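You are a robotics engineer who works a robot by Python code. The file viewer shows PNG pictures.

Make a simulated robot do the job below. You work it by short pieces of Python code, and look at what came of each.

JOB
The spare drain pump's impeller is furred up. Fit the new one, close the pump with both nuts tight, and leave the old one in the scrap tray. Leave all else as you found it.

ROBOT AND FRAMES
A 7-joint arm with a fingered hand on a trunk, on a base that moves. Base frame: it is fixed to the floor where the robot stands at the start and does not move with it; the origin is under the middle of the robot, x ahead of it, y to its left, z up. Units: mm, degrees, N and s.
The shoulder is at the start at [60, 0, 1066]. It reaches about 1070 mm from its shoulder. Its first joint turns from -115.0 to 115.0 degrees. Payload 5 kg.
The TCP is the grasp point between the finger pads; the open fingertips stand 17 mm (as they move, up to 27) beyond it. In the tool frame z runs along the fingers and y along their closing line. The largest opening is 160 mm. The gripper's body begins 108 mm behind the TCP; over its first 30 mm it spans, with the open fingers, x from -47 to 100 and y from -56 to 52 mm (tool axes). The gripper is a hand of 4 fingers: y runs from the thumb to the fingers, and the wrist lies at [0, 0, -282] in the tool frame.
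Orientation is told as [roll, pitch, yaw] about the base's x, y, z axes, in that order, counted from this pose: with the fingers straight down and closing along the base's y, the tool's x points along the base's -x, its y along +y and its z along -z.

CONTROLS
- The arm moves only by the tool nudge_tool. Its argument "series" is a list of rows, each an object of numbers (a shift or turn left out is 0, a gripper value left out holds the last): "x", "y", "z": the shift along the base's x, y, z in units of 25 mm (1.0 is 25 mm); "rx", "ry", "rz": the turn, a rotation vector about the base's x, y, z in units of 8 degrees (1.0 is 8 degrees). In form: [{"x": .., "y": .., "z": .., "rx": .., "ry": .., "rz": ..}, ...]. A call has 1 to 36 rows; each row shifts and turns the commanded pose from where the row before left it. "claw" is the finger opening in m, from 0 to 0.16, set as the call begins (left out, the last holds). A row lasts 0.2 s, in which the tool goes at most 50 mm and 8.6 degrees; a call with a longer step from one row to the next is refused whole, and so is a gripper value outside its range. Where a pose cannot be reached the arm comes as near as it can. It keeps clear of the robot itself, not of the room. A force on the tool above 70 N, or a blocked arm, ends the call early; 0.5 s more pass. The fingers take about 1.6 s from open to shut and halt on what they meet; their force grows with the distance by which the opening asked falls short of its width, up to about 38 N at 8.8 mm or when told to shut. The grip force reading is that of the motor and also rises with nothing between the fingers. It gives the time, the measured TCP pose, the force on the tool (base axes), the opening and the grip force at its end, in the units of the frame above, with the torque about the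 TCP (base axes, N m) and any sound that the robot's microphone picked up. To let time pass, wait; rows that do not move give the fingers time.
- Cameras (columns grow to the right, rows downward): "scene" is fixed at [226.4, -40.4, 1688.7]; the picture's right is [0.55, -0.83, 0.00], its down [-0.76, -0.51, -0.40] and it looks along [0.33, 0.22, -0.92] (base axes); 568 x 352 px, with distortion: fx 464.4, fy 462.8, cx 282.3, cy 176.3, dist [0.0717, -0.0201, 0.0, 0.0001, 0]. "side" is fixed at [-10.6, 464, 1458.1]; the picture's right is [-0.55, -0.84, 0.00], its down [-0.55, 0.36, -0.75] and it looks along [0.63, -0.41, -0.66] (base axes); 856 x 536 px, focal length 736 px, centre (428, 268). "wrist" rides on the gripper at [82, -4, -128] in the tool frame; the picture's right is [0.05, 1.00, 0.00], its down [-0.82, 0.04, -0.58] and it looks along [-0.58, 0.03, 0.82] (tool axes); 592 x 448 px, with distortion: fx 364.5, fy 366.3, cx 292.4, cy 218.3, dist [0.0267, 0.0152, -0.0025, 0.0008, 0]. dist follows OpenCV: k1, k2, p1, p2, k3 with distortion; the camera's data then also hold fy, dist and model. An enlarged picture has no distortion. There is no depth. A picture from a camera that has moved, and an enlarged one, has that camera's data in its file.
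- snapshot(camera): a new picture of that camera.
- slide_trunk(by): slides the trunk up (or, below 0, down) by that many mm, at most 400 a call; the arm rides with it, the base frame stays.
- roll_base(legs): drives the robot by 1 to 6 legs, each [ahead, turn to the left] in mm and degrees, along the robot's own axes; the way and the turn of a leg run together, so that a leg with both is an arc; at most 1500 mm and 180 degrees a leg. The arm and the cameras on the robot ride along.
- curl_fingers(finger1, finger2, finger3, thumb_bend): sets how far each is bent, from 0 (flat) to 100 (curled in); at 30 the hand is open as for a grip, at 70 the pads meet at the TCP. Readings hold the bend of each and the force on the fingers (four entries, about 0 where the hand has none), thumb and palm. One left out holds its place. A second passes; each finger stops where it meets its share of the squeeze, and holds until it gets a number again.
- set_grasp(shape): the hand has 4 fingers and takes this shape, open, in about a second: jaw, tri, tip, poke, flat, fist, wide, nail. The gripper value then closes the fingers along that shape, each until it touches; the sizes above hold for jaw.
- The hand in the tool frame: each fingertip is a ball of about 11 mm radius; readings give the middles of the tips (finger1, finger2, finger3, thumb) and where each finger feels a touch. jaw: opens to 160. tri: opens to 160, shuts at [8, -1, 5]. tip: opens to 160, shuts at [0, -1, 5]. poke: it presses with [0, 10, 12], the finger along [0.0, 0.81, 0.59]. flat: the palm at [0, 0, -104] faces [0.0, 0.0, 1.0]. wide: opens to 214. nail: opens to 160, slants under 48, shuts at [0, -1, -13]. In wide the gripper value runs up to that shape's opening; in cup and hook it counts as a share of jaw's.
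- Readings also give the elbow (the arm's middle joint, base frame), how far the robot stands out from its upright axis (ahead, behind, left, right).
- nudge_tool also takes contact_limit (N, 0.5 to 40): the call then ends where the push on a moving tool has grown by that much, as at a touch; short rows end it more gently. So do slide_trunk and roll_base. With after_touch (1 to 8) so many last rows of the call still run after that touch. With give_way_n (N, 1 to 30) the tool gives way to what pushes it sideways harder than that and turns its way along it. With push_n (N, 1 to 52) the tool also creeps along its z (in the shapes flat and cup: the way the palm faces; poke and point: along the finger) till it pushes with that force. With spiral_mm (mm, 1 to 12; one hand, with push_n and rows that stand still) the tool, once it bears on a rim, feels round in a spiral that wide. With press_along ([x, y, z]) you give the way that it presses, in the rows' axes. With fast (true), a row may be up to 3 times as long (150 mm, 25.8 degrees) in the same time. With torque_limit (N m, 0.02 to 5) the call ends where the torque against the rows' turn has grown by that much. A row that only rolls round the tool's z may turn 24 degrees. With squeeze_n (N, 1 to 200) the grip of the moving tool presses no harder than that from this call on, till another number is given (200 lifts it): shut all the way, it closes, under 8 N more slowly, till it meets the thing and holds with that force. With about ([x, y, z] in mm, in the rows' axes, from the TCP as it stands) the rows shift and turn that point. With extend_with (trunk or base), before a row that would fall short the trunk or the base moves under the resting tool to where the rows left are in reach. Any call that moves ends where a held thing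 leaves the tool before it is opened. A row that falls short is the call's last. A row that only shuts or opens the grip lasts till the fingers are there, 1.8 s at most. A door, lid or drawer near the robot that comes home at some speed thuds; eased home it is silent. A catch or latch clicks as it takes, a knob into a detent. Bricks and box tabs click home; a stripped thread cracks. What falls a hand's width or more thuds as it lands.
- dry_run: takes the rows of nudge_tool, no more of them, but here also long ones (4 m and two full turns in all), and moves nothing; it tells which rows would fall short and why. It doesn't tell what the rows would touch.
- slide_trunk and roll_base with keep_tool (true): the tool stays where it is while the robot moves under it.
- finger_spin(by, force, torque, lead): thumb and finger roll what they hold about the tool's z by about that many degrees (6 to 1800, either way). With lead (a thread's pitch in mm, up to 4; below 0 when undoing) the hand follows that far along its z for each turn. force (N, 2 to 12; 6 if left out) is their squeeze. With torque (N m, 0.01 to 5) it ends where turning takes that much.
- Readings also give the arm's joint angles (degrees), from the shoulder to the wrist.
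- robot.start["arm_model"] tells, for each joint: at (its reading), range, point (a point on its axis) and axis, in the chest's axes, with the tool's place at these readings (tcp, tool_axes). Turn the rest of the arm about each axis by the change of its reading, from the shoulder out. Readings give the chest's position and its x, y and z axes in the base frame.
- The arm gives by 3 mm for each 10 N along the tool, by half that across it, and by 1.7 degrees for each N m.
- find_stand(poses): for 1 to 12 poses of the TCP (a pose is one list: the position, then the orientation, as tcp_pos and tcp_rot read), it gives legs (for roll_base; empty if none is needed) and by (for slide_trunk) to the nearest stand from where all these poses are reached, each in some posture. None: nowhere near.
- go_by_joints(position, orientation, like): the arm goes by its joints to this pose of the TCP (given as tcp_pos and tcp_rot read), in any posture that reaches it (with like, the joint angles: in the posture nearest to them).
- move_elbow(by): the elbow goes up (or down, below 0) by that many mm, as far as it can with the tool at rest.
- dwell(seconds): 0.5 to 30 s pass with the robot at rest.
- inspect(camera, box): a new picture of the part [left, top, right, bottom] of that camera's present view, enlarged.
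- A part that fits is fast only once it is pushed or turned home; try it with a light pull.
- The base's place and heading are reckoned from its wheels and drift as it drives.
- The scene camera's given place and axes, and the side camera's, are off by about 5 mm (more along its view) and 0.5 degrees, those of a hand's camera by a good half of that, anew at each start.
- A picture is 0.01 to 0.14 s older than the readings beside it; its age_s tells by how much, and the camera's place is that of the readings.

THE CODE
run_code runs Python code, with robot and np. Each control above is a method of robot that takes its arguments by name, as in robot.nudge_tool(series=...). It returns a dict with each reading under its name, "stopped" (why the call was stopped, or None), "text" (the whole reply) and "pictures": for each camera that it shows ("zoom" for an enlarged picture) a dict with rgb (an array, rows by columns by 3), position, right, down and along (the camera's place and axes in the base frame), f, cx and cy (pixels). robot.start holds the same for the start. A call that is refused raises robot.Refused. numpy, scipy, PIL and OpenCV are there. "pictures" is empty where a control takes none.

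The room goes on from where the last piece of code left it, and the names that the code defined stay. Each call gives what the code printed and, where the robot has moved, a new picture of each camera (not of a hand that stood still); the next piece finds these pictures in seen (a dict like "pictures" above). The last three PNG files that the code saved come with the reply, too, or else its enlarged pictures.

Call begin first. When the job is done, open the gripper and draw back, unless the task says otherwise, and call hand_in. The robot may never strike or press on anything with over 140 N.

Request:
begin()

```text
The code runs in /workdir/runs/start0.
clock: 0.0
tcp_pos: [382.9, -257.8, 983.5]
tcp_rot: [-0.1, -0.1, 0.0]
contact_force: [0.2, -0.3, 0.4]
wrist_torque: [0.01, -0.01, 0.02]
grip_width: 159.7
gripper_force: 0.2
shape: jaw
bend: [30.0, 30.0, 30.0, 30.0]
finger forces: [0.0, 0.0, 0.0, 0.0, 0.1, 0.0]
fingertips: [[30.0, 90.1, 7.4], [0.0, 89.8, 7.1], [-30.3, 90.2, 6.3], [-0.1, -92.5, 3.6]]
joint angles: [40.2, 3.5, 1.7, 120.1, -18.1, 66.2, -146.5]
elbow: [107.7, -39.9, 1450.8]
trunk travel left (down, up): [-675.0, 315.0]
robot x, y, heading: [-2.7, 3.9, -0.3]
stands out: [449.0, 302.0, 345.0, 365.0]
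chest position: [0.4, 0.1, 1066.1]
chest axes: [[1.0, 0.0, 0.0], [0.0, 1.0, 0.0], [0.0, 0.0, 1.0]]
at 0 s; pictures: scene, wrist, side
```

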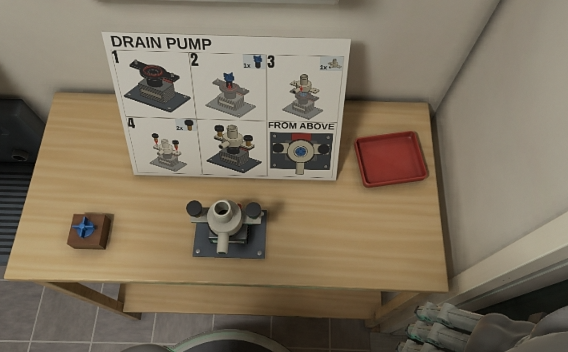

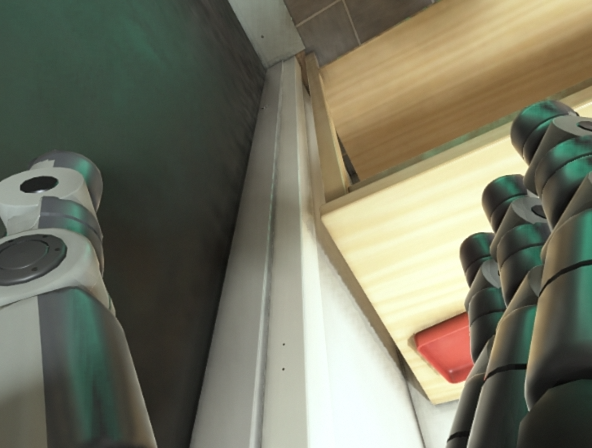

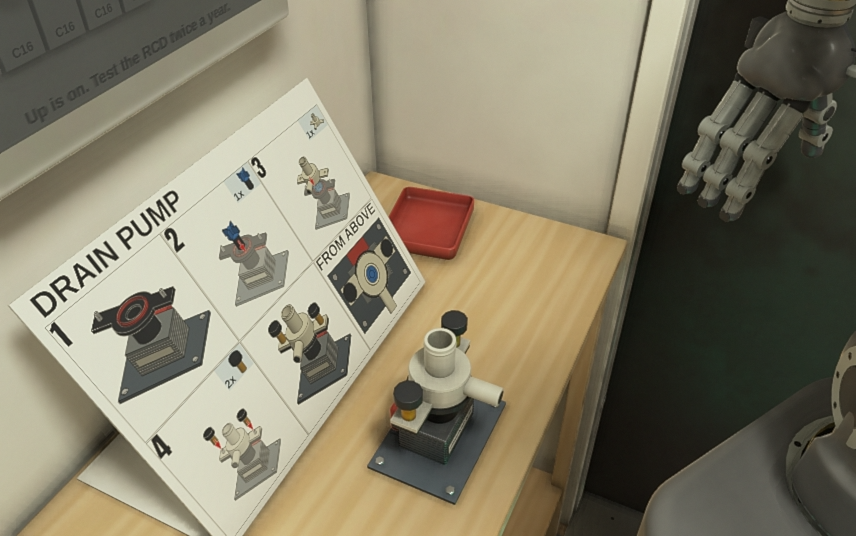

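```python
from PIL import Image
import json
def save(p,name):
    Image.fromarray(p['rgb']).save(name)
print({k:v for k,v in robot.start.items() if k not in('pictures','text')})
for c,p in robot.start['pictures'].items():
    print(c,{k:v for k,v in p.items() if k!='rgb'})
r=robot.inspect(camera='scene',box=[100,25,230,115]); save(r['pictures']['zoom'],'a.png')
print({k:v for k,v in r['pictures']['zoom'].items() if k!='rgb'}, r['pictures']['zoom']['rgb'].shape)
r=robot.inspect(camera='scene',box=[220,35,350,125]); save(r['pictures']['zoom'],'b.png')
r=robot.inspect(camera='scene',box=[220,105,350,185]); save(r['pictures']['zoom'],'c.png')
```

```text
{'stopped': None, 'clock': 0.0, 'tcp_pos': [382.9, -257.8, 983.5], 'tcp_rot': [-0.1, -0.1, 0.0], 'contact_force': [0.2, -0.3, 0.4], 'wrist_torque': [0.01, -0.01, 0.02], 'grip_width': 159.7, 'gripper_force': 0.2, 'shape': 'jaw', 'bend': [30.0, 30.0, 30.0, 30.0], 'finger forces': [0.0, 0.0, 0.0, 0.0, 0.1, 0.0], 'fingertips': [[30.0, 90.1, 7.4], [0.0, 89.8, 7.1], [-30.3, 90.2, 6.3], [-0.1, -92.5, 3.6]], 'joint angles': [40.2, 3.5, 1.7, 120.1, -18.1, 66.2, -146.5], 'elbow': [107.7, -39.9, 1450.8], 'trunk travel left (down, up)': [-675.0, 315.0], 'robot x, y, heading': [-2.7, 3.9, -0.3], 'stands out': [449.0, 302.0, 345.0, 365.0], 'chest position': [0.4, 0.1, 1066.1], 'chest axes': [[1.0, 0.0, 0.0], [0.0, 1.0, 0.0], [0.0, 0.0, 1.0]], 'arm_model': {'at': [40.2, 3.53, 1.67, 120.05, -18.14, 66.17, -146.53], 'range': [[-112.0, 112.0], [-18.0, 155.0], [-147.0, 147.0], [2.0, 147.0], [-164.0, 164.0], [-164.0, 164.0], [-172.0, 172.0]], 'point': [[60.0, 0.0, -100.0], [60.0, 0.0, 0.0], [65.4, -4.6, 115.9], [109.0, -39.9, 383.8], [208.2, -118.8, 347.1], [382.6, -257.3, 199.3], [382.6, -257.3, 129.3]], 'axis': [[0.0, 0.0, -1.0], [0.6455, 0.7638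, 0.0], [0.047, -0.0397, 0.9981], [0.6229, 0.7823, 0.0018], [0.6524, -0.5182, -0.5531], [0.7225, 0.4777, -0.4998], [0.0004, 0.0003, -1.0]], 'slides': [False, False, False, False, False, False, False], 'tcp': [382.7, -257.2, -82.5], 'tool_axes': [[-1.0, -0.0001, -0.0004], [-0.0001, 1.0, 0.0003], [0.0004, 0.0003, -1.0]]}}
scene {'position': array([ 226.4,  -40.4, 1688.7]), 'right': array([ 0.552 , -0.8338,  0.    ]), 'down': array([-0.7639, -0.5057, -0.4008]), 'along': array([ 0.3342,  0.2213, -0.9162]), 'f': 464.4, 'cx': 282.3, 'cy': 176.3, 'fy': 462.8, 'dist': array([ 0.0717, -0.0201,  0.    ,  0.0001,  0.    ]), 'model': 'radial', 'age_s': 0.049}
wrist {'position': array([ 300. , -261.2, 1111.2]), 'right': array([-0.0514,  0.9987,  0.0011]), 'down': array([0.8155, 0.0414, 0.5773]), 'along': array([ 0.5765,  0.0306, -0.8166]), 'f': 364.5, 'cx': 292.4, 'cy': 218.3, 'fy': 366.3, 'dist': array([ 0.0267,  0.0152, -0.0025,  0.0008,  0.    ]), 'model': 'radial', 'age_s': 0.051}
side {'position': array([ -10.6,  464. , 1458.1]), 'right': array([-0.5475, -0.8368,  0.    ]), 'down': array([-0.5509,  0.3604, -0.7527]), 'along': array([ 0.6299, -0.4121, -0.6583]), 'f': 736.3, 'cx': 428.0, 'cy': 268.0, 'age_s': 0.03}
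{'position': array([ 226.4,  -40.4, 1688.7]), 'right': array([ 0.552 , -0.8338,  0.    ]), 'down': array([-0.7639, -0.5057, -0.4008]), 'along': array([ 0.3342,  0.2213, -0.9162]), 'f': 1815.0, 'cx': 737.5, 'cy': 588.6, 'age_s': 0.049} (351, 568, 3)
at 0 s; pictures: a.png, b.png, c.png
```

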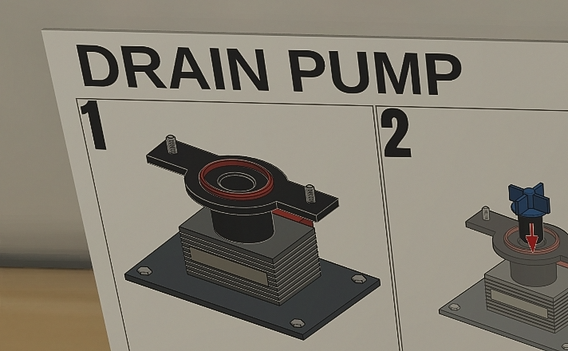

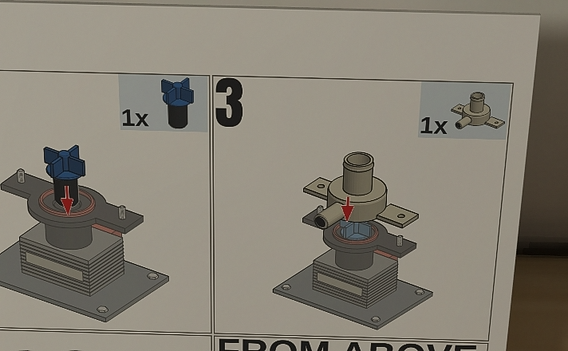

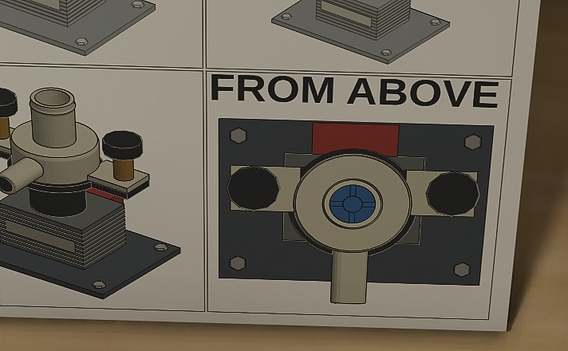

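```python
r=robot.inspect(camera='scene',box=[120,110,270,185]); save(r['pictures']['zoom'],'a.png')
r=robot.inspect(camera='scene',box=[175,190,285,265]); save(r['pictures']['zoom'],'b.png'); zs=r['pictures']['zoom']
r=robot.inspect(camera='side',box=[340,290,540,510]); save(r['pictures']['zoom'],'c.png'); zd=r['pictures']['zoom']
```

```text
at 0 s; pictures: a.png, b.png, c.png
```

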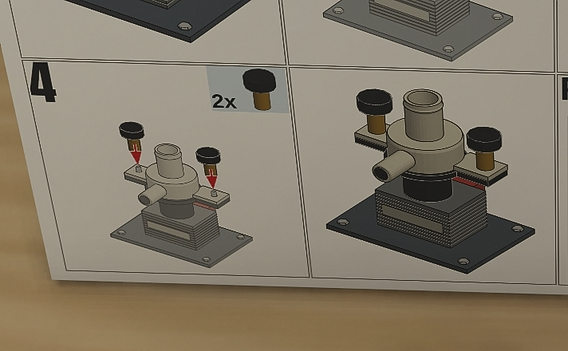

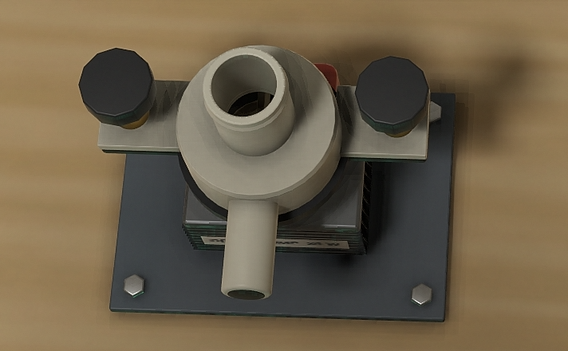

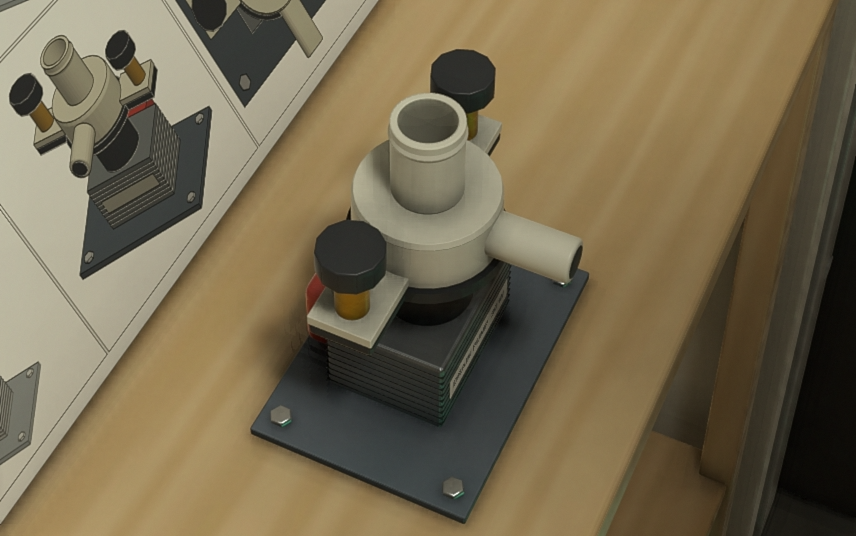

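```python
r=robot.inspect(camera='scene',box=[50,200,130,260]); save(r['pictures']['zoom'],'a.png'); zi=r['pictures']['zoom']
r=robot.inspect(camera='scene',box=[335,115,455,200]); save(r['pictures']['zoom'],'b.png'); zt=r['pictures']['zoom']
r=robot.inspect(camera='side',box=[370,300,510,440]); save(r['pictures']['zoom'],'c.png'); zd2=r['pictures']['zoom']
```

```text
at 0 s; pictures: a.png, b.png, c.png
```

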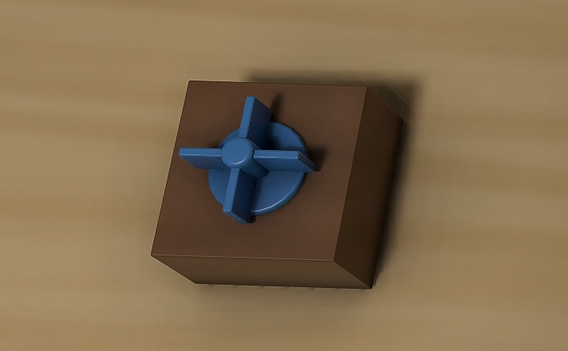

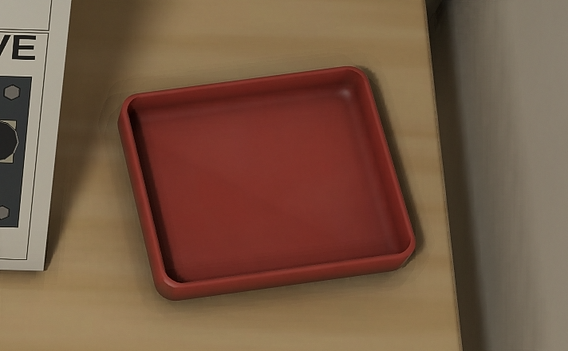

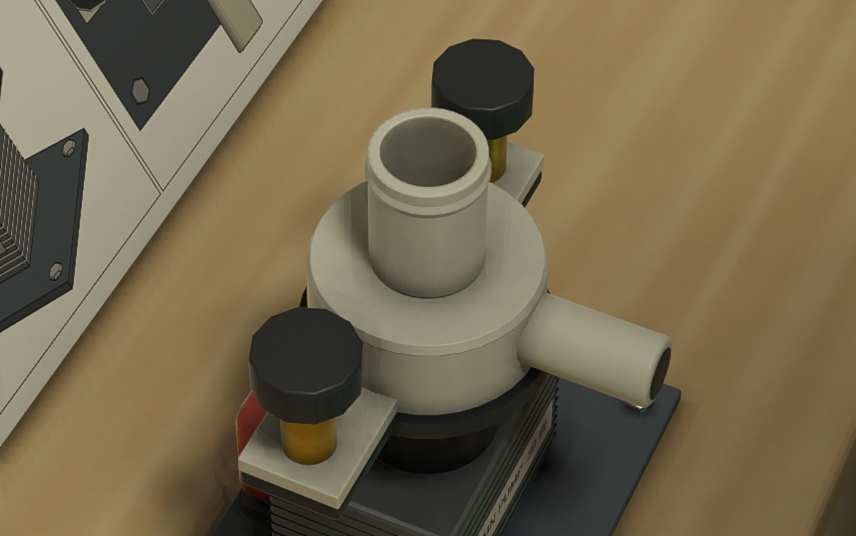

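```python
import cv2
def ray(p,u,v):
    fy=p.get('fy',p['f'])
    if 'dist' in p and p['dist'] is not None:
        K=np.array([[p['f'],0,p['cx']],[0,fy,p['cy']],[0,0,1]])
        x,y=cv2.undistortPoints(np.array([[[u,v]]],float),K,np.array(p['dist'],float))[0,0]
    else:
        x,y=(u-p['cx'])/p['f'],(v-p['cy'])/fy
    d=np.array(p['along'])+x*np.array(p['right'])+y*np.array(p['down'])
    return np.array(p['position'],float),d/np.linalg.norm(d)
def tri(*obs):
    A=np.zeros((3,3));b=np.zeros(3);rs=[]
    for p,u,v in obs:
        o,d=ray(p,u,v);M=np.eye(3)-np.outer(d,d);A+=M;b+=M@o;rs.append((o,M))
    X=np.linalg.solve(A,b)
    return X.round(1),[round(float(np.linalg.norm(M@(X-o))),1) for o,M in rs]
def onz(p,u,v,z):
    o,d=ray(p,u,v);return (o+d*(z-o[2])/d[2]).round(1)
def proj(p,X):
    d=np.array(X,float)-p['position'];x=d@p['right']/(d@p['along']);y=d@p['down']/(d@p['along'])
    if 'dist' in p and p['dist'] is not None:
        k1,k2,p1,p2,k3=p['dist'];r2=x*x+y*y;s=1+k1*r2+k2*r2*r2+k3*r2**3
        x,y=x*s+2*p1*x*y+p2*(r2+2*x*x),y*s+p1*(r2+2*y*y)+2*p2*x*y
    return np.array([p['cx']+p['f']*x,p['cy']+p.get('fy',p['f'])*y])
print('nutL',tri((zs,115,81),(zd2,305,348)))
print('nutR',tri((zs,393,90),(zd2,483,74)))
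print('inlet',tri((zs,245,83),(zd2,428,150)))
print('boltFL',tri((zs,134,285),(zd,453,486)))
print('plate FL',tri((zs,109,309),(zd,465,517)))
print('plate FR',tri((zs,445,319),(zd,589,272)))
print('outlet',tri((zs,246,294),(zd,576,260)))
print('earL',tri((zs,98,146),(zd2,339,500)))
S=robot.start['pictures']
print('table corner',tri((S['scene'],447,291),(S['side'],626,239)))
print('tray',tri((zt,408,256),(S['side'],474,197)))
```

```text
nutL (array([369.7, 239.7, 921.9]), [2.0, 2.0])
nutR (array([423.6, 150.4, 922. ]), [2.7, 2.7])
inlet (array([390.1, 190.8, 945.6]), [2.6, 2.6])
boltFL (array([324.4, 221.2, 801.8]), [3.1, 3.1])
plate FL (array([311. , 224.3, 799.6]), [3.0, 3.0])
plate FR (array([383.7, 105. , 800.2]), [3.8, 3.8])
outlet (array([334.4, 156.9, 894.5]), [2.9, 2.9])
earL (array([351.6, 242.3, 884. ]), [2.5, 2.5])
table corner (array([ 518.9, -212.1,  804.2]), [4.8, 4.8])
tray (array([695.2, -74.7, 825.1]), [3.9, 3.9])
at 0 s; pictures: none, as the robot has not moved
```

```python
from scipy.spatial.transform import Rotation as Rot
print('TL',tri((S['scene'],102,32),(S['side'],10,304)))
print('TR',tri((S['scene'],351,38),(S['side'],308,79)))
print('BR',tri((S['scene'],336,180),(S['side'],425,283)))
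print('BL',onz(S['scene'],134,179,800))
print('table FL',onz(S['scene'],5,279,798),'BL',onz(S['scene'],56,93,798),'BR',onz(S['scene'],429,102,798),'FR',onz(S['scene'],447,291,798))
print('imp',onz(zi,237,152,850), 'block', onz(zi,372,288,798),onz(zi,198,283,798))
print('tray',onz(zt,270,185,800))
print('cab',tri((S['scene'],337,5),(S['side'],287,20)))
R0=np.diag([-1.,1,-1])
def Rof(rpy): return Rot.from_euler('xyz',rpy,degrees=True).as_matrix()@R0
last=robot.start
def st(r=None):
    r=r or last
    return f"pos {r['tcp_pos']} rot {r['tcp_rot']} F {r['contact_force']} T {r['wrist_torque']} w {r['grip_width']} gf {r['gripper_force']} ff {r['finger forces']} stop {r['stopped']}"
def do(fn,**k):
    global last
    r=getattr(robot,fn)(**k)
    if 'tcp_pos' in r: last=r
    return r
def rows_to(pos=None,rpy=None,step=30,astep=7,frm=None):
    p0=np.array(last['tcp_pos'] if frm is None else frm[0],float);r0=last['tcp_rot'] if frm is None else frm[1]
    d=np.zeros(3) if pos is None else np.array(pos,float)-p0
    w=np.zeros(3) if rpy is None else Rot.from_matrix(Rof(rpy)@Rof(r0).T).as_rotvec(degrees=True)
    n=int(max(1,np.ceil(np.linalg.norm(d)/step),np.ceil(np.linalg.norm(w)/astep)))
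    return [dict(x=d[0]/n/25,y=d[1]/n/25,z=d[2]/n/25,rx=w[0]/n/8,ry=w[1]/n/8,rz=w[2]/n/8) for i in range(n)]
def go(pos=None,rpy=None,step=30,astep=7,**k):
    rows=rows_to(pos,rpy,step,astep)
    for i in range(0,len(rows),36):
        r=do('nudge_tool',series=rows[i:i+36],**k)
        if r['stopped']: break
    print(st(r));return r
def rel(d,step=10,**k):
    d=np.array(d,float);n=int(max(1,np.ceil(np.linalg.norm(d)/step)))
    r=do('nudge_tool',series=[dict(x=d[0]/n/25,y=d[1]/n/25,z=d[2]/n/25)]*n,**k);print(st(r));return r
rows=rows_to([370,-100,1050],[0,0,0])+rows_to([380,185,1050],[0,0,31],frm=([370,-100,1050],[0,0,0]))
print(robot.dry_run(series=rows)['text'])
```

```text
TL (array([ 509.5,  509.6, 1061.9]), [0.6, 0.6])
TR (array([ 725.4,  151.9, 1063.8]), [3.7, 3.7])
BR (array([600.5,  73.7, 800.8]), [4.7, 4.7])
BL [376.1 426.7 800. ]
table FL [ 90.6 490.4 798. ] BL [442.3 708.  798. ] BR [883.3   2.1 798. ] FR [ 525.5 -211.2  798. ]
imp [242.2 416.8 850. ] block [233.  374.7 798. ] [202.3 424.3 798. ]
tray [709.4   3.5 800. ]
cab (array([ 702.7,  176.2, 1146.1]), [2.0, 2.0])
every row is in reach
fingertips at the last pose, as now bent (base frame): [[308.0, 247.0, 1043.0], [334.0, 263.0, 1043.0], [359.0, 278.0, 1043.0], [427.0, 107.0, 1046.0]]
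at 0 s; pictures: scene, wrist, side
```

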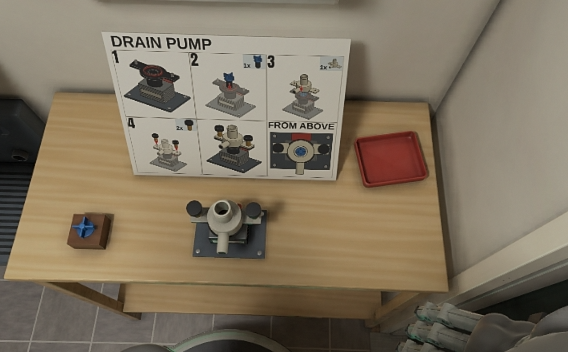

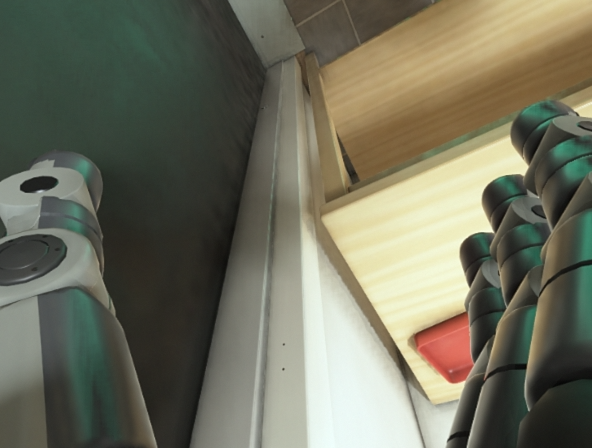

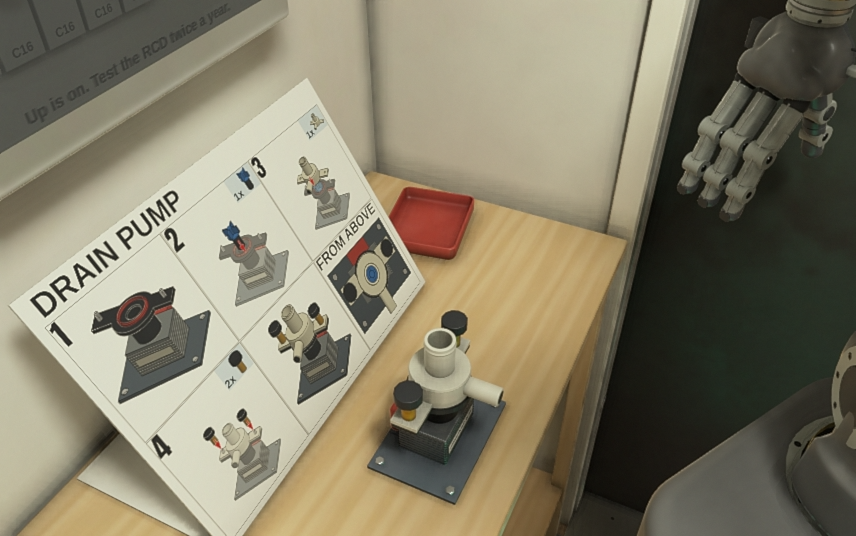

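```python
go([370,-100,1050],[0,0,0])
go([385,188,1040],[0,0,31.5])
print(last['joint angles'],last['elbow'])
do('set_grasp',shape='tip'); print(last['text'])
```

```text
pos [370.7, -97.8, 1050.2] rot [-0.2, -0.2, 0.0] F [0.1, 0.2, -0.1] T [0.0, 0.03, 0.01] w 159.7 gf 0.1 ff [0.0, 0.0, 0.0, 0.0, 0.0, 0.0] stop None
pos [384.7, 185.4, 1041.9] rot [0.1, 0.5, 31.4] F [0.2, 0.3, -0.1] T [-0.01, -0.05, -0.01] w 159.7 gf 0.1 ff [0.0, 0.1, 0.0, 0.1, 0.0, 0.1] stop None
[10.0, -6.9, 37.1, 120.5, -17.1, 77.3, -118.3] [49.3, 25.4, 1453.2]
clock: 5.2
tcp_pos: [384.5, 184.9, 1042.0]
tcp_rot: [0.2, 0.3, 31.4]
contact_force: [-1.3, 0.5, 0.0]
wrist_torque: [0.0, -0.03, 0.0]
grip_width: 159.7
gripper_force: 0.0
shape: tip
bend: [2.0, 30.0, 2.0, 26.0]
finger forces: [0.0, 0.0, 0.0, 0.0, 0.0, 0.1]
fingertips: [[29.9, 122.9, -12.5], [0.1, 90.0, 6.2], [-30.2, 122.6, -12.9], [-0.5, -93.0, 3.9]]
joint angles: [10.1, -7.0, 37.0, 120.6, -17.0, 77.2, -118.5]
elbow: [49.3, 25.4, 1453.2]
trunk travel left (down, up): [-675.0, 315.0]
robot x, y, heading: [-2.7, 3.9, -0.3]
stands out: [452.0, 302.0, 345.0, 345.0]
chest position: [0.4, 0.1, 1065.6]
chest axes: [[1.0, 0.0, 0.0], [0.0, 1.0, -0.0001], [0.0, 0.0001, 1.0]]
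at 5 s; pictures: scene, wrist, side
```

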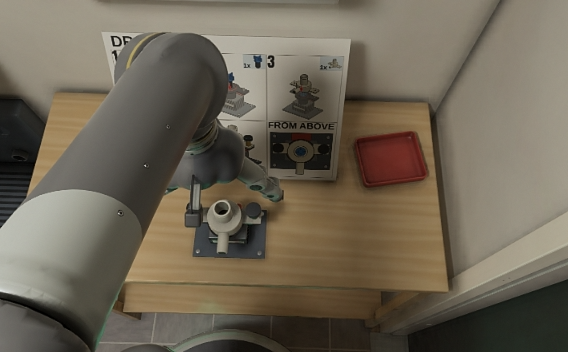

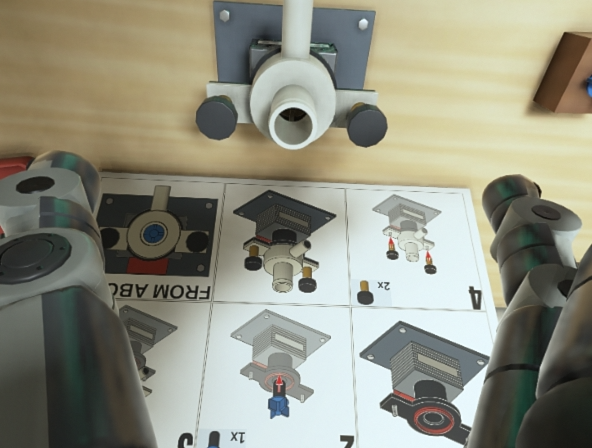

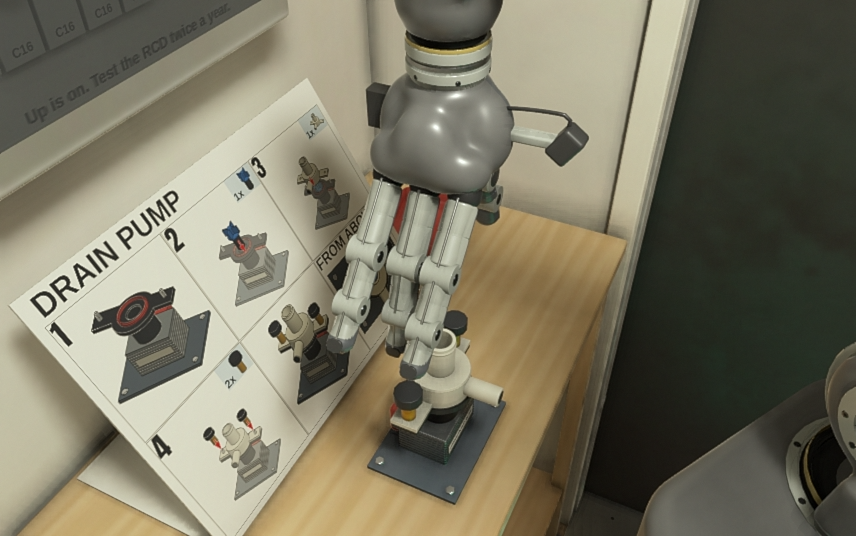

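```python
import time
ed=np.array([np.cos(np.radians(31.5)),np.sin(np.radians(31.5)),0]);el=np.array([-ed[1],ed[0],0]);ez=np.array([0,0,1.])
P0=np.array([396.,195,0])
def T(d,l,z): return P0+d*ed+l*el+z*ez
views=[]
def view():
    r=do('dwell',seconds=0.5)
    p=robot.snapshot(camera='wrist')['pictures']['wrist']
    views.append(dict(p=p,pos=np.array(r['tcp_pos']),rot=np.array(r['tcp_rot'])))
    return p
view()
def rpy_of(yaw,tx=0,ty=0):
    M=Rot.from_euler('z',yaw,degrees=True)*Rot.from_euler('xy',[tx,ty],degrees=True)
    return M.as_euler('xyz',degrees=True)
poses=[(T(-60,0,1020),rpy_of(31.5,0,0)),(T(-30,40,1040),rpy_of(31.5,0,18)),(T(-20,-50,1040),rpy_of(45,12,10)),(T(-20,30,1040),rpy_of(0,-12,10)),(T(0,40,1030),rpy_of(-30,0,5)),(T(0,50,1020),rpy_of(-58.5,0,0)),(T(20,20,1030),rpy_of(-58.5,12,15))]
for pos,rp in poses:
    d=robot.dry_run(series=rows_to(pos,rp))['text']
    if 'every row' not in d: print('skip',d); continue
    go(pos,rp); view()
im=np.vstack([np.hstack([cv2.resize(v['p']['rgb'],(296,224)) for v in views[i:i+4]]) for i in (0,4) if len(views[i:i+4])==4])
Image.fromarray(im).save('a.png')
```

```text
pos [343.8, 165.6, 1019.3] rot [0.2, -0.2, 31.4] F [-0.6, 0.6, -0.3] T [-0.01, -0.03, -0.02] w 159.7 gf 0.0 ff [0.0, 0.0, 0.0, 0.0, 0.1, 0.1] stop None
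pos [352.7, 212.6, 1039.5] rot [-0.2, 18.0, 31.5] F [0.0, 0.2, -0.1] T [0.02, -0.03, -0.01] w 159.7 gf 0.0 ff [0.1, 0.0, 0.1, 0.0, 0.0, 0.0] stop None
pos [404.6, 142.5, 1039.5] rot [12.3, 9.7, 45.3] F [0.1, -1.0, 0.1] T [-0.03, 0.0, 0.01] w 159.7 gf 0.1 ff [0.0, 0.1, 0.0, 0.1, 0.0, 0.0] stop None
pos [362.1, 210.7, 1039.9] rot [-12.1, 9.9, 0.0] F [-0.2, 0.1, -0.3] T [-0.01, -0.01, 0.04] w 159.7 gf 0.0 ff [0.0, 0.1, 0.0, 0.1, 0.1, 0.1] stop None
pos [374.6, 228.0, 1030.2] rot [-0.1, 5.0, -29.9] F [0.4, 0.0, 0.6] T [-0.03, 0.01, -0.01] w 159.7 gf 0.0 ff [0.0, 0.0, 0.0, 0.0, 0.0, 0.0] stop None
pos [368.2, 237.8, 1020.4] rot [-0.1, -0.1, -58.8] F [0.5, -1.1, 0.4] T [-0.03, 0.0, 0.0] w 159.7 gf 0.0 ff [0.0, 0.0, 0.0, 0.1, 0.0, 0.0] stop None
pos [404.6, 222.9, 1028.8] rot [11.9, 15.2, -58.5] F [-0.2, -0.4, 0.1] T [0.0, 0.0, -0.01] w 159.7 gf 0.1 ff [0.0, 0.1, 0.0, 0.0, 0.0, 0.1] stop None
at 18 s; pictures: scene, wrist, side, a.png
```

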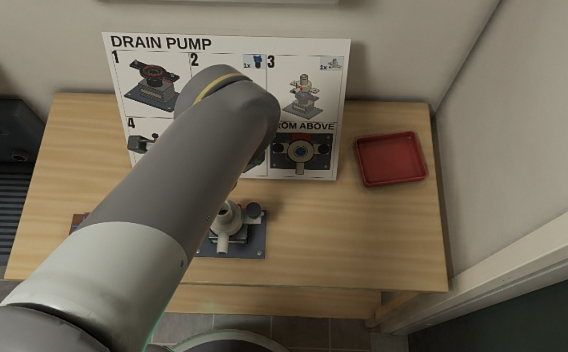

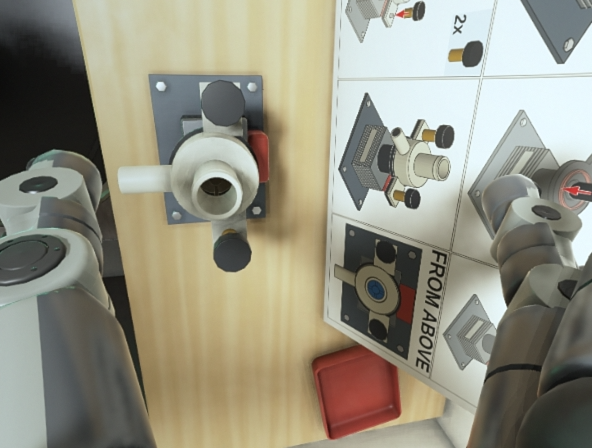

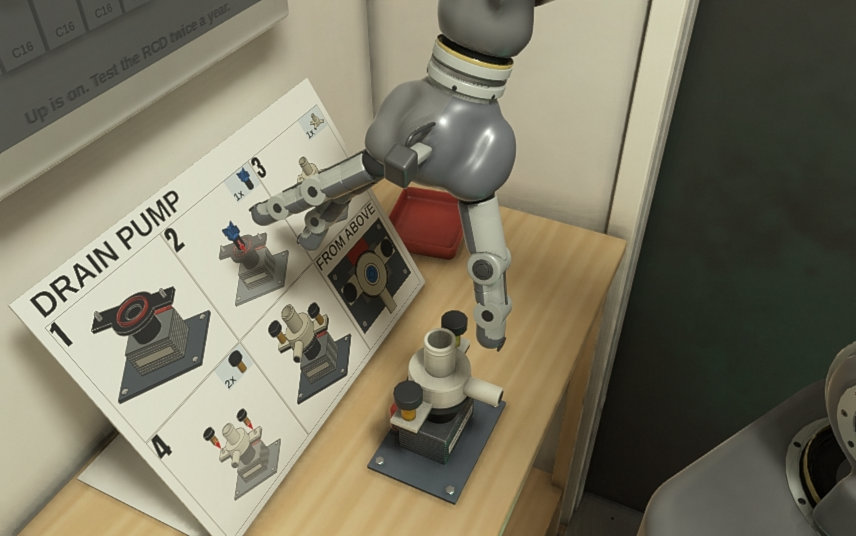

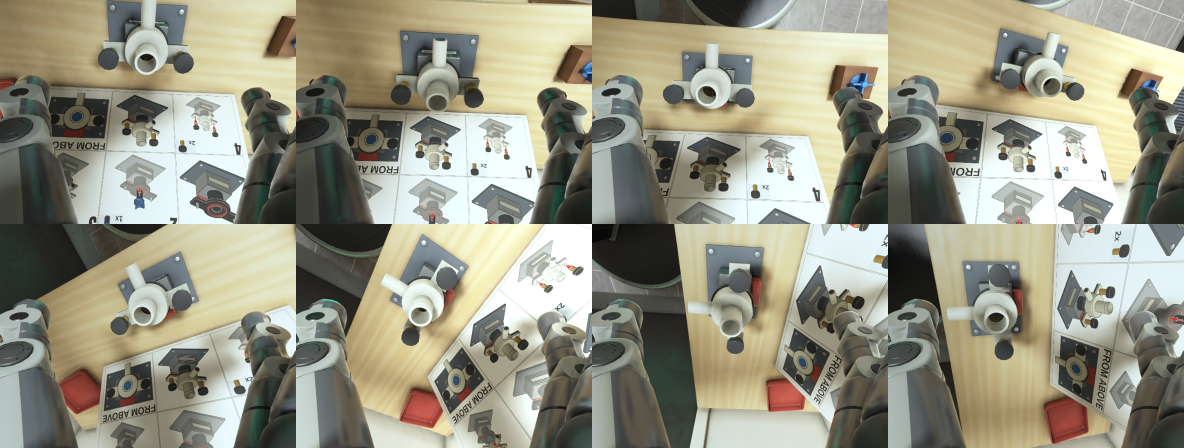

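```python
from scipy.optimize import least_squares
sift=cv2.SIFT_create(contrastThreshold=0.02)
mask=np.full((448,592),255,np.uint8)
cv2.fillPoly(mask,[np.array([[0,140],[110,140],[175,448],[0,448]]),np.array([[470,165],[592,165],[592,448],[455,448]])],0)
for v in views:
    g=cv2.cvtColor(v['p']['rgb'],cv2.COLOR_RGB2GRAY)
    g2=cv2.resize(g,None,fx=2,fy=2,interpolation=cv2.INTER_CUBIC)
    k,d=sift.detectAndCompute(g2,cv2.resize(mask,None,fx=2,fy=2))
    v['kp']=(np.array([q.pt for q in k])-0.25+0.5)/2-0.5;v['des']=d
def camR(p): return np.column_stack([p['right'],p['down'],p['along']])
def norm(p,uv):
    K=np.array([[p['f'],0,p['cx']],[0,p.get('fy',p['f']),p['cy']],[0,0,1]])
    return cv2.undistortPoints(np.array(uv,float).reshape(-1,1,2),K,np.array(p.get('dist',np.zeros(5)),float)).reshape(-1,2)
bf=cv2.BFMatcher();M=[]
for i in range(len(views)):
  for j in range(i+1,len(views)):
    a,b=views[i],views[j]
    ms=[m for m,n in bf.knnMatch(a['des'],b['des'],k=2) if m.distance<0.7*n.distance]
    if len(ms)<10: continue
    A=norm(a['p'],a['kp'][[m.queryIdx for m in ms]]);B=norm(b['p'],b['kp'][[m.trainIdx for m in ms]])
    H,inl=cv2.findHomography(A,B,cv2.RANSAC,1.0/365)
    if H is None or inl.sum()<12: continue
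    inl=inl.ravel()>0;M.append((i,j,A[inl],B[inl]));print(i,j,inl.sum(),end='; ')
def campose(p,x):
    R=camR(p);return p['position']+R@x[3:6],R@Rot.from_rotvec(x[:3],degrees=True).as_matrix()
def res(x,perview=True):
    n=Rot.from_rotvec([x[6],x[7],0],degrees=True).apply(-ed*0.86+ez*0.51);c=n@np.array([500,250,815.])+x[8]
    cams=[]
    for k,v in enumerate(views):
        o,R=campose(v['p'],x);e=x[9+6*k:15+6*k]
        Q=Rot.from_rotvec(e[:3]*0.1,degrees=True).as_matrix()
        cams.append((v['pos']+Q@(o-v['pos'])+e[3:]*0.3,Q@R))
    out=[]
    for i,j,A,B in M:
        o,R=cams[i];D=np.c_[A,np.ones(len(A))]@R.T;X=o+D*((c-n@o)/(D@n))[:,None]
        o,R=cams[j];Y=(X-o)@R;out.append(((Y[:,:2]/Y[:,2:]-B)*365/0.6).ravel())
    out.append(x[9:]);out.append(x[:3]/0.35);out.append(x[3:6]/3)
    return np.concatenate(out)
s=least_squares(res,np.zeros(9+6*len(views)),loss='soft_l1')
print();print(s.x[:9].round(2),np.std(s.fun)*0.6);print(s.x[9:].reshape(-1,6).round(1))
print(np.sqrt(np.diag(np.linalg.inv(s.jac.T@s.jac)))[:9].round(2))
XC=s.x[:6].copy()
for v in views:
    R=Rof(v['rot']);print((R.T@(v['p']['position']-v['pos'])).round(1),(R.T@v['p']['along']).round(4))
```

```text
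0 1 297; 0 2 138; 0 3 209; 0 4 110; 0 5 107; 0 6 47; 0 7 121; 1 2 139; 1 3 219; 1 4 117; 1 5 94; 1 6 47; 1 7 128; 2 3 97; 2 4 82; 2 5 92; 2 6 62; 2 7 90; 3 4 93; 3 5 72; 3 6 33; 3 7 100; 4 5 204; 4 6 97; 4 7 156; 5 6 124; 5 7 176; 6 7 106; 
[-0.14  0.16  0.25 -1.66 -0.23  0.88 -0.35 -1.09 -0.45] 0.29319313381712986
[[ 0.4 -0.5 -0.1  1.6  0.3  0.3]
 [-0.3 -0.3 -0.1 -1.7 -0.5  3.3]
 [-0.2  0.8 -0.8 -0.7 -0.9 -0.3]
 [-0.3 -0.2 -0.4 -0.2 -0.1  0.2]
 [ 1.8 -0.1  0.4  1.1  2.  -0.7]
 [-0.7  0.4  0.6  2.8 -3.6 -3.1]
 [ 0.4 -0.7  0.2 -0.1  0.3  6.2]
 [ 0.   0.4  0.1 -1.   1.  -0.7]]
[0.07 0.11 0.19 0.54 0.65 1.81 0.35 0.22 1.24]
[  81.5   -3.  -127.7] [-0.5757  0.0291  0.8171]
[  81.1   -3.4 -126.6] [-0.5756  0.0299  0.8172]
[  81.8   -2.4 -127.6] [-0.5779  0.0287  0.8156]
[  81.8   -3.9 -127.9] [-0.5762  0.0318  0.8167]
[  83.7   -5.  -128. ] [-0.5766  0.0281  0.8166]
[  83.9   -4.1 -129.5] [-0.5771  0.0315  0.8162]
[  81.6   -4.3 -125.9] [-0.5769  0.0278  0.8164]
[  80.7   -4.5 -128.7] [-0.5774  0.0301  0.8159]
at 18 s; pictures: none, as the robot has not moved
```

```python
mt=np.mean([Rof(v['rot']).T@(v['p']['position']-v['pos']) for v in views],0)
mR=Rot.from_matrix([Rof(v['rot']).T@camR(v['p']) for v in views]).mean().as_matrix()
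print(mt)
def fit(mode,sp=0.6,sr=0.12):
    def res(x):
        n=Rot.from_rotvec([x[6],x[7],0],degrees=True).apply(-ed*0.86+ez*0.51);c=n@np.array([500,250,815.])+x[8]
        cams=[]
        for k,v in enumerate(views):
            Rt=Rof(v['rot'])
            o1,R1=v['pos']+Rt@mt,Rt@mR
            o2,R2=v['p']['position'],camR(v['p'])
            o=o1*(1-mode)+o2*mode;R=Rot.from_matrix([R1,R2]).mean([1-mode+1e-9,mode+1e-9]).as_matrix()
            o=o+R@x[3:6];R=R@Rot.from_rotvec(x[:3],degrees=True).as_matrix()
            e=x[9+6*k:15+6*k]
            Q=Rot.from_rotvec(e[:3]*sr,degrees=True).as_matrix()
            cams.append((v['pos']+Q@(o-v['pos'])+e[3:]*sp,Q@R))
        out=[]
        for i,j,A,B in M:
            o,R=cams[i];D=np.c_[A,np.ones(len(A))]@R.T;X=o+D*((c-n@o)/(D@n))[:,None]
            o,R=cams[j];Y=(X-o)@R;out.append(((Y[:,:2]/Y[:,2:]-B)*365/0.6).ravel())
        out.append(x[9:]);out.append(x[:3]/0.35);out.append(x[3:6]/3)
        return np.concatenate(out)
    s=least_squares(res,np.zeros(9+6*len(views)))
    e=s.x[9:].reshape(-1,6)
    print(mode,s.x[:9].round(2),'rot sd',(e[:,:3].std(0)*sr).round(2),'pos sd',(e[:,3:].std(0)*sp).round(2))
    return s.x
xs={m:fit(m) for m in (0,0.5,1)}
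```

```text
[  81.98819648   -3.80555219 -127.73504306]
0 [-0.12  0.2   0.17 -1.77  0.66  3.16 -0.13 -0.97 -0.22] rot sd [0.03 0.03 0.05] pos sd [0.41 0.34 0.39]
0.5 [-0.13  0.19  0.17 -1.69  0.34  1.72 -0.16 -0.98 -0.66] rot sd [0.03 0.02 0.04] pos sd [0.25 0.2  0.31]
1 [-0.13  0.18  0.18 -1.6   0.02  0.27 -0.19 -0.99 -1.12] rot sd [0.06 0.05 0.04] pos sd [0.45 0.51 0.77]
at 18 s; pictures: none, as the robot has not moved
```

```python
XC=xs[0.5][:6].copy()
def fixcam(p,pos,rot,e=None):
    Rt=Rof(rot);pos=np.array(pos,float)
    o=(pos+Rt@mt+p['position'])/2;R=Rot.from_matrix([Rt@mR,camR(p)]).mean().as_matrix()
    o=o+R@XC[3:6];R=R@Rot.from_rotvec(XC[:3],degrees=True).as_matrix()
    if e is not None:
        Q=Rot.from_rotvec(e[:3]*0.12,degrees=True).as_matrix();o=pos+Q@(o-pos)+e[3:]*0.6;R=Q@R
    q=dict(p);q.update(position=o,right=R[:,0],down=R[:,1],along=R[:,2]);return q
for k,v in enumerate(views): v['c']=fixcam(v['p'],v['pos'],v['rot'],xs[0.5][9+6*k:15+6*k])
def projN(p,X):
    d=np.array(X,float)-p['position'];w=d@p['along'];x=d@p['right']/w;y=d@p['down']/w
    if p.get('dist') is not None:
        k1,k2,p1,p2,k3=p['dist'];r2=x*x+y*y;s=1+k1*r2+k2*r2*r2+k3*r2**3
        x,y=x*s+2*p1*x*y+p2*(r2+2*x*x),y*s+p1*(r2+2*y*y)+2*p2*x*y
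    return np.stack([p['cx']+p['f']*x,p['cy']+p.get('fy',p['f'])*y],-1)
def DL(X): X=np.array(X,float);return np.array([(X-P0)@ed,(X-P0)@el,X[2]]).round(1)
def ortho(p,d,l,z,half=25,s=5,grid=10,gain=1):
    n=int(2*half*s);a=(np.arange(n)-n/2+0.5)/s
    L,D=np.meshgrid(l-a,d-a)
    X=P0+D[...,None]*ed+L[...,None]*el+z*ez
    uv=projN(p,X).astype(np.float32)
    im=cv2.remap(p['rgb'],uv[...,0],uv[...,1],cv2.INTER_CUBIC)
    if gain!=1: im=(255*(im/255.)**(1/gain)).astype(np.uint8)
    c=n//2
    if grid:
      for t in np.arange(-(half//grid)*grid,half+.1,grid):
        q=int(round(c+t*s))
        cv2.line(im,(q,c-3),(q,c+3),(255,0,0),1);cv2.line(im,(c-3,q),(c+3,q),(255,0,0),1)
    return im
for nm,X in dict(L=[369.7,239.7,922],R=[423.6,150.4,922],I=[390.1,190.8,945.6]).items(): print(nm,DL(X))
def sheet(d,l,z,vs,half=22,s=4,**k): return np.hstack([ortho(v['c'],d,l,z,half,s,**k) for v in vs])
save(dict(rgb=np.vstack([sheet(1,52,922,views,gain=1.8),sheet(1,-52,922,views,gain=1.8),sheet(1,0,945,views)])),'a.png')
```

```text
L [9.00e-01 5.19e+01 9.22e+02]
R [ 2.00e-01 -5.24e+01  9.22e+02]
I [-7.200e+00 -5.000e-01  9.456e+02]
at 18 s; pictures: a.png
```

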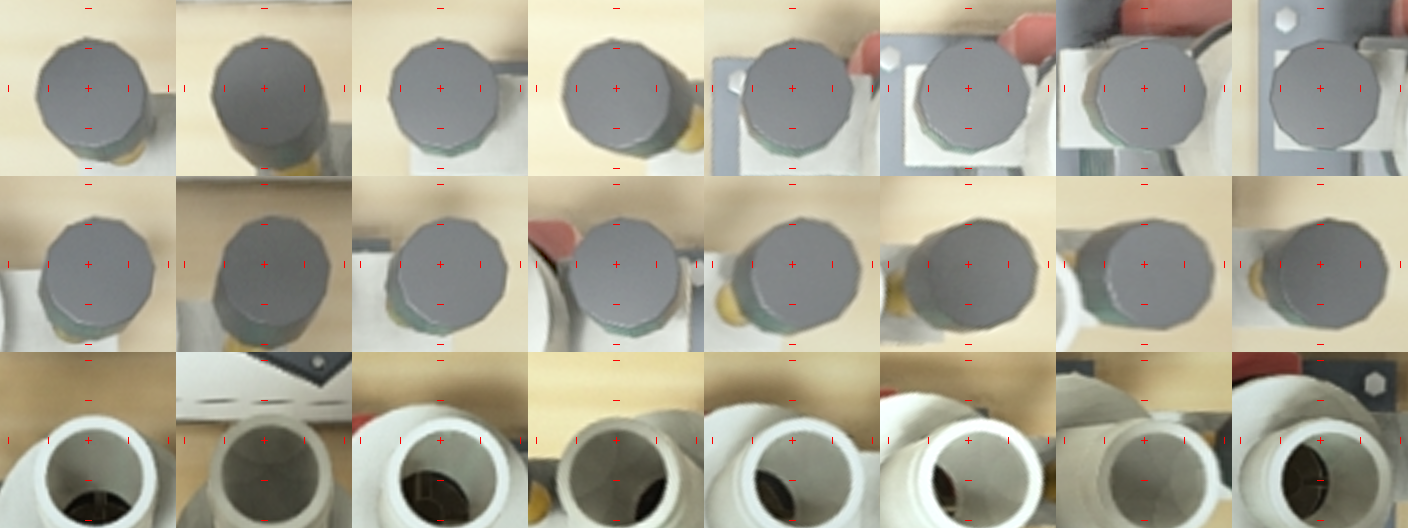

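```python
np.set_printoptions(suppress=True,precision=2)
from scipy.optimize import minimize
from scipy.ndimage import map_coordinates,gaussian_filter
def circ(d,l,z,r,n=72):
    a=np.linspace(0,2*np.pi,n,endpoint=False)
    return P0+(d+r*np.cos(a))[:,None]*ed+(l+r*np.sin(a))[:,None]*el+z*ez
def fitcirc(cams,x0,sign=1,fix=(),w=0.5,ch=None):
    gs=[gaussian_filter(np.sqrt(c['rgb'].astype(float).mean(2) if ch is None else np.clip(c['rgb'].astype(float)@np.array(ch[:3])+ch[3],1,None)),0.6) for c in cams]
    free=[i for i in range(4) if i not in fix]
    def full(y):
        x=np.array(x0,float);x[free]=y;return x
    def f(y):
        d,l,z,r=full(y);t=0
        for c,g in zip(cams,gs):
            a=projN(c,circ(d,l,z,r+w));b=projN(c,circ(d,l,z,r-w))
            e=sign*(map_coordinates(g,a.T[::-1],order=1,mode='nearest')-map_coordinates(g,b.T[::-1],order=1,mode='nearest'))
            t+=(np.abs(e) if sign==0 else e).mean()
        return -t/len(cams)
    y=np.array(x0,float)[free]
    for s in (1.5,0.6):
        o=minimize(f,y,method='Nelder-Mead',options=dict(initial_simplex=np.vstack([y,y+s*np.eye(len(y))]),xatol=0.02,fatol=1e-5));y=o.x
    return full(y).round(2),round(-o.fun,2)
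cams=[v['c'] for v in views]
nL=fitcirc(cams,[-0.3,51,921,13.3]);nR=fitcirc(cams,[-1,-54.3,921,13.3]);nI=fitcirc(cams,[-9,-2,944,11.5])
print(nL,nR,nI)
def draw(p,curves,box=None,s=4):
    if box is None:
        uv=np.vstack([projN(p,c) for c in curves]);c0=(uv.min(0)+uv.max(0))/2;h=int(np.ptp(uv,axis=0).max()/2+10);box=[int(c0[0])-h,int(c0[1])-h,int(c0[0])+h,int(c0[1])+h]
    im=np.array(Image.fromarray(p['rgb']).crop(box).resize((int((box[2]-box[0])*s),int((box[3]-box[1])*s)),Image.BICUBIC))
    for c in curves:
        for u in (projN(p,c)-box[:2]+0.5)*s-0.5: cv2.circle(im,(int(round(u[0])),int(round(u[1]))),1,(255,0,0),-1)
    return im
cs=[circ(*nL[0],n=24),circ(*nR[0],n=24),circ(*nI[0],n=24)]
save(dict(rgb=np.hstack([cv2.resize(draw(views[i]['c'],cs),(600,600)) for i in (1,6)])),'a.png')
```

```text
(array([ -1.06,  50.83, 922.53,  14.04]), np.float64(1.71)) (array([ -1.74, -54.48, 922.61,  14.14]), np.float64(1.45)) (array([ -9.46,  -1.74, 947.94,  11.91]), np.float64(2.92))
at 18 s; pictures: a.png
```

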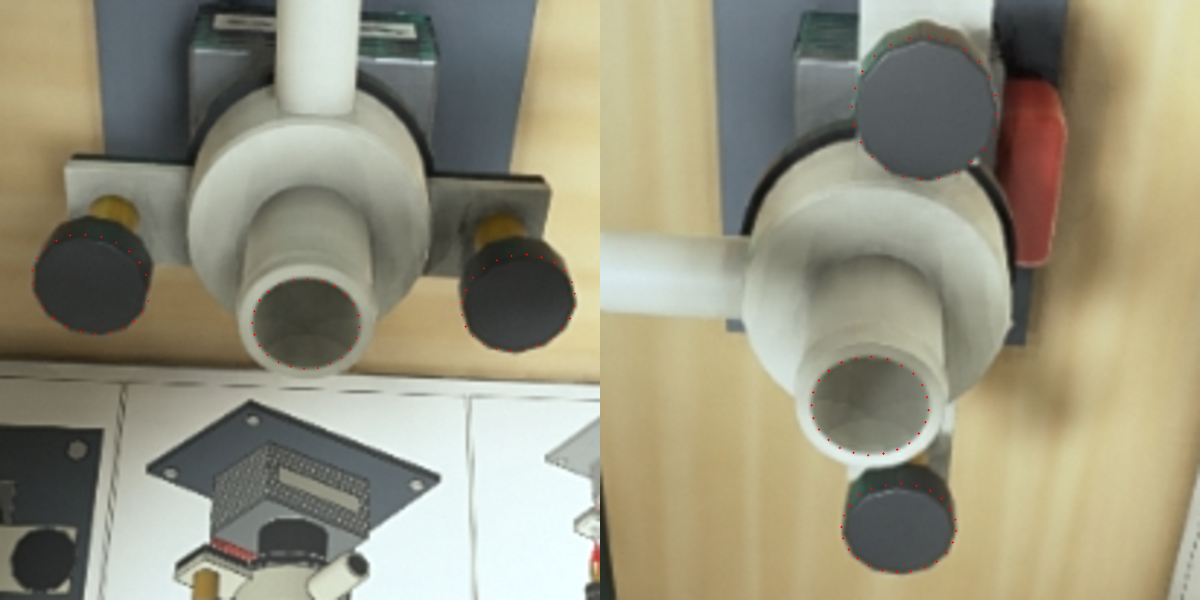

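```python
YAW=-58.3
go(T(-1,50.8,990),[0,0,YAW])
for w in (0.044,0.028,0.046):
    r=do('nudge_tool',series=[{}]*6,claw=w);print(w,r['grip_width'],r['fingertips'],r['bend'])
print(last['joint angles'],DL(last['tcp_pos']))
```

```text
pos [366.7, 237.7, 991.3] rot [0.3, 0.0, -58.4] F [-0.1, 0.3, -0.5] T [0.02, 0.02, 0.0] w 159.7 gf 0.1 ff [0.0, 0.1, 0.0, 0.0, 0.0, 0.0] stop None
0.044 44.8 [[30.1, 125.5, -15.1], [0.2, 32.8, 6.3], [-28.7, 125.3, -14.7], [-0.1, -34.9, 3.6]] [1.0, 59.0, 1.0, 58.0]
0.028 28.4 [[30.1, 125.5, -15.1], [0.0, 25.1, 6.3], [-28.7, 125.3, -14.7], [0.4, -26.8, 4.6]] [2.0, 63.0, 2.0, 63.0]
0.046 45.9 [[30.1, 125.5, -15.1], [0.4, 34.6, 5.6], [-28.7, 125.3, -14.7], [0.1, -36.4, 4.2]] [2.0, 58.0, 2.0, 59.0]
[6.0, -0.9, 43.3, 123.4, -17.4, 66.8, -13.0] [ -2.7  51.6 991.3]
at 27 s; pictures: scene, wrist, side
```

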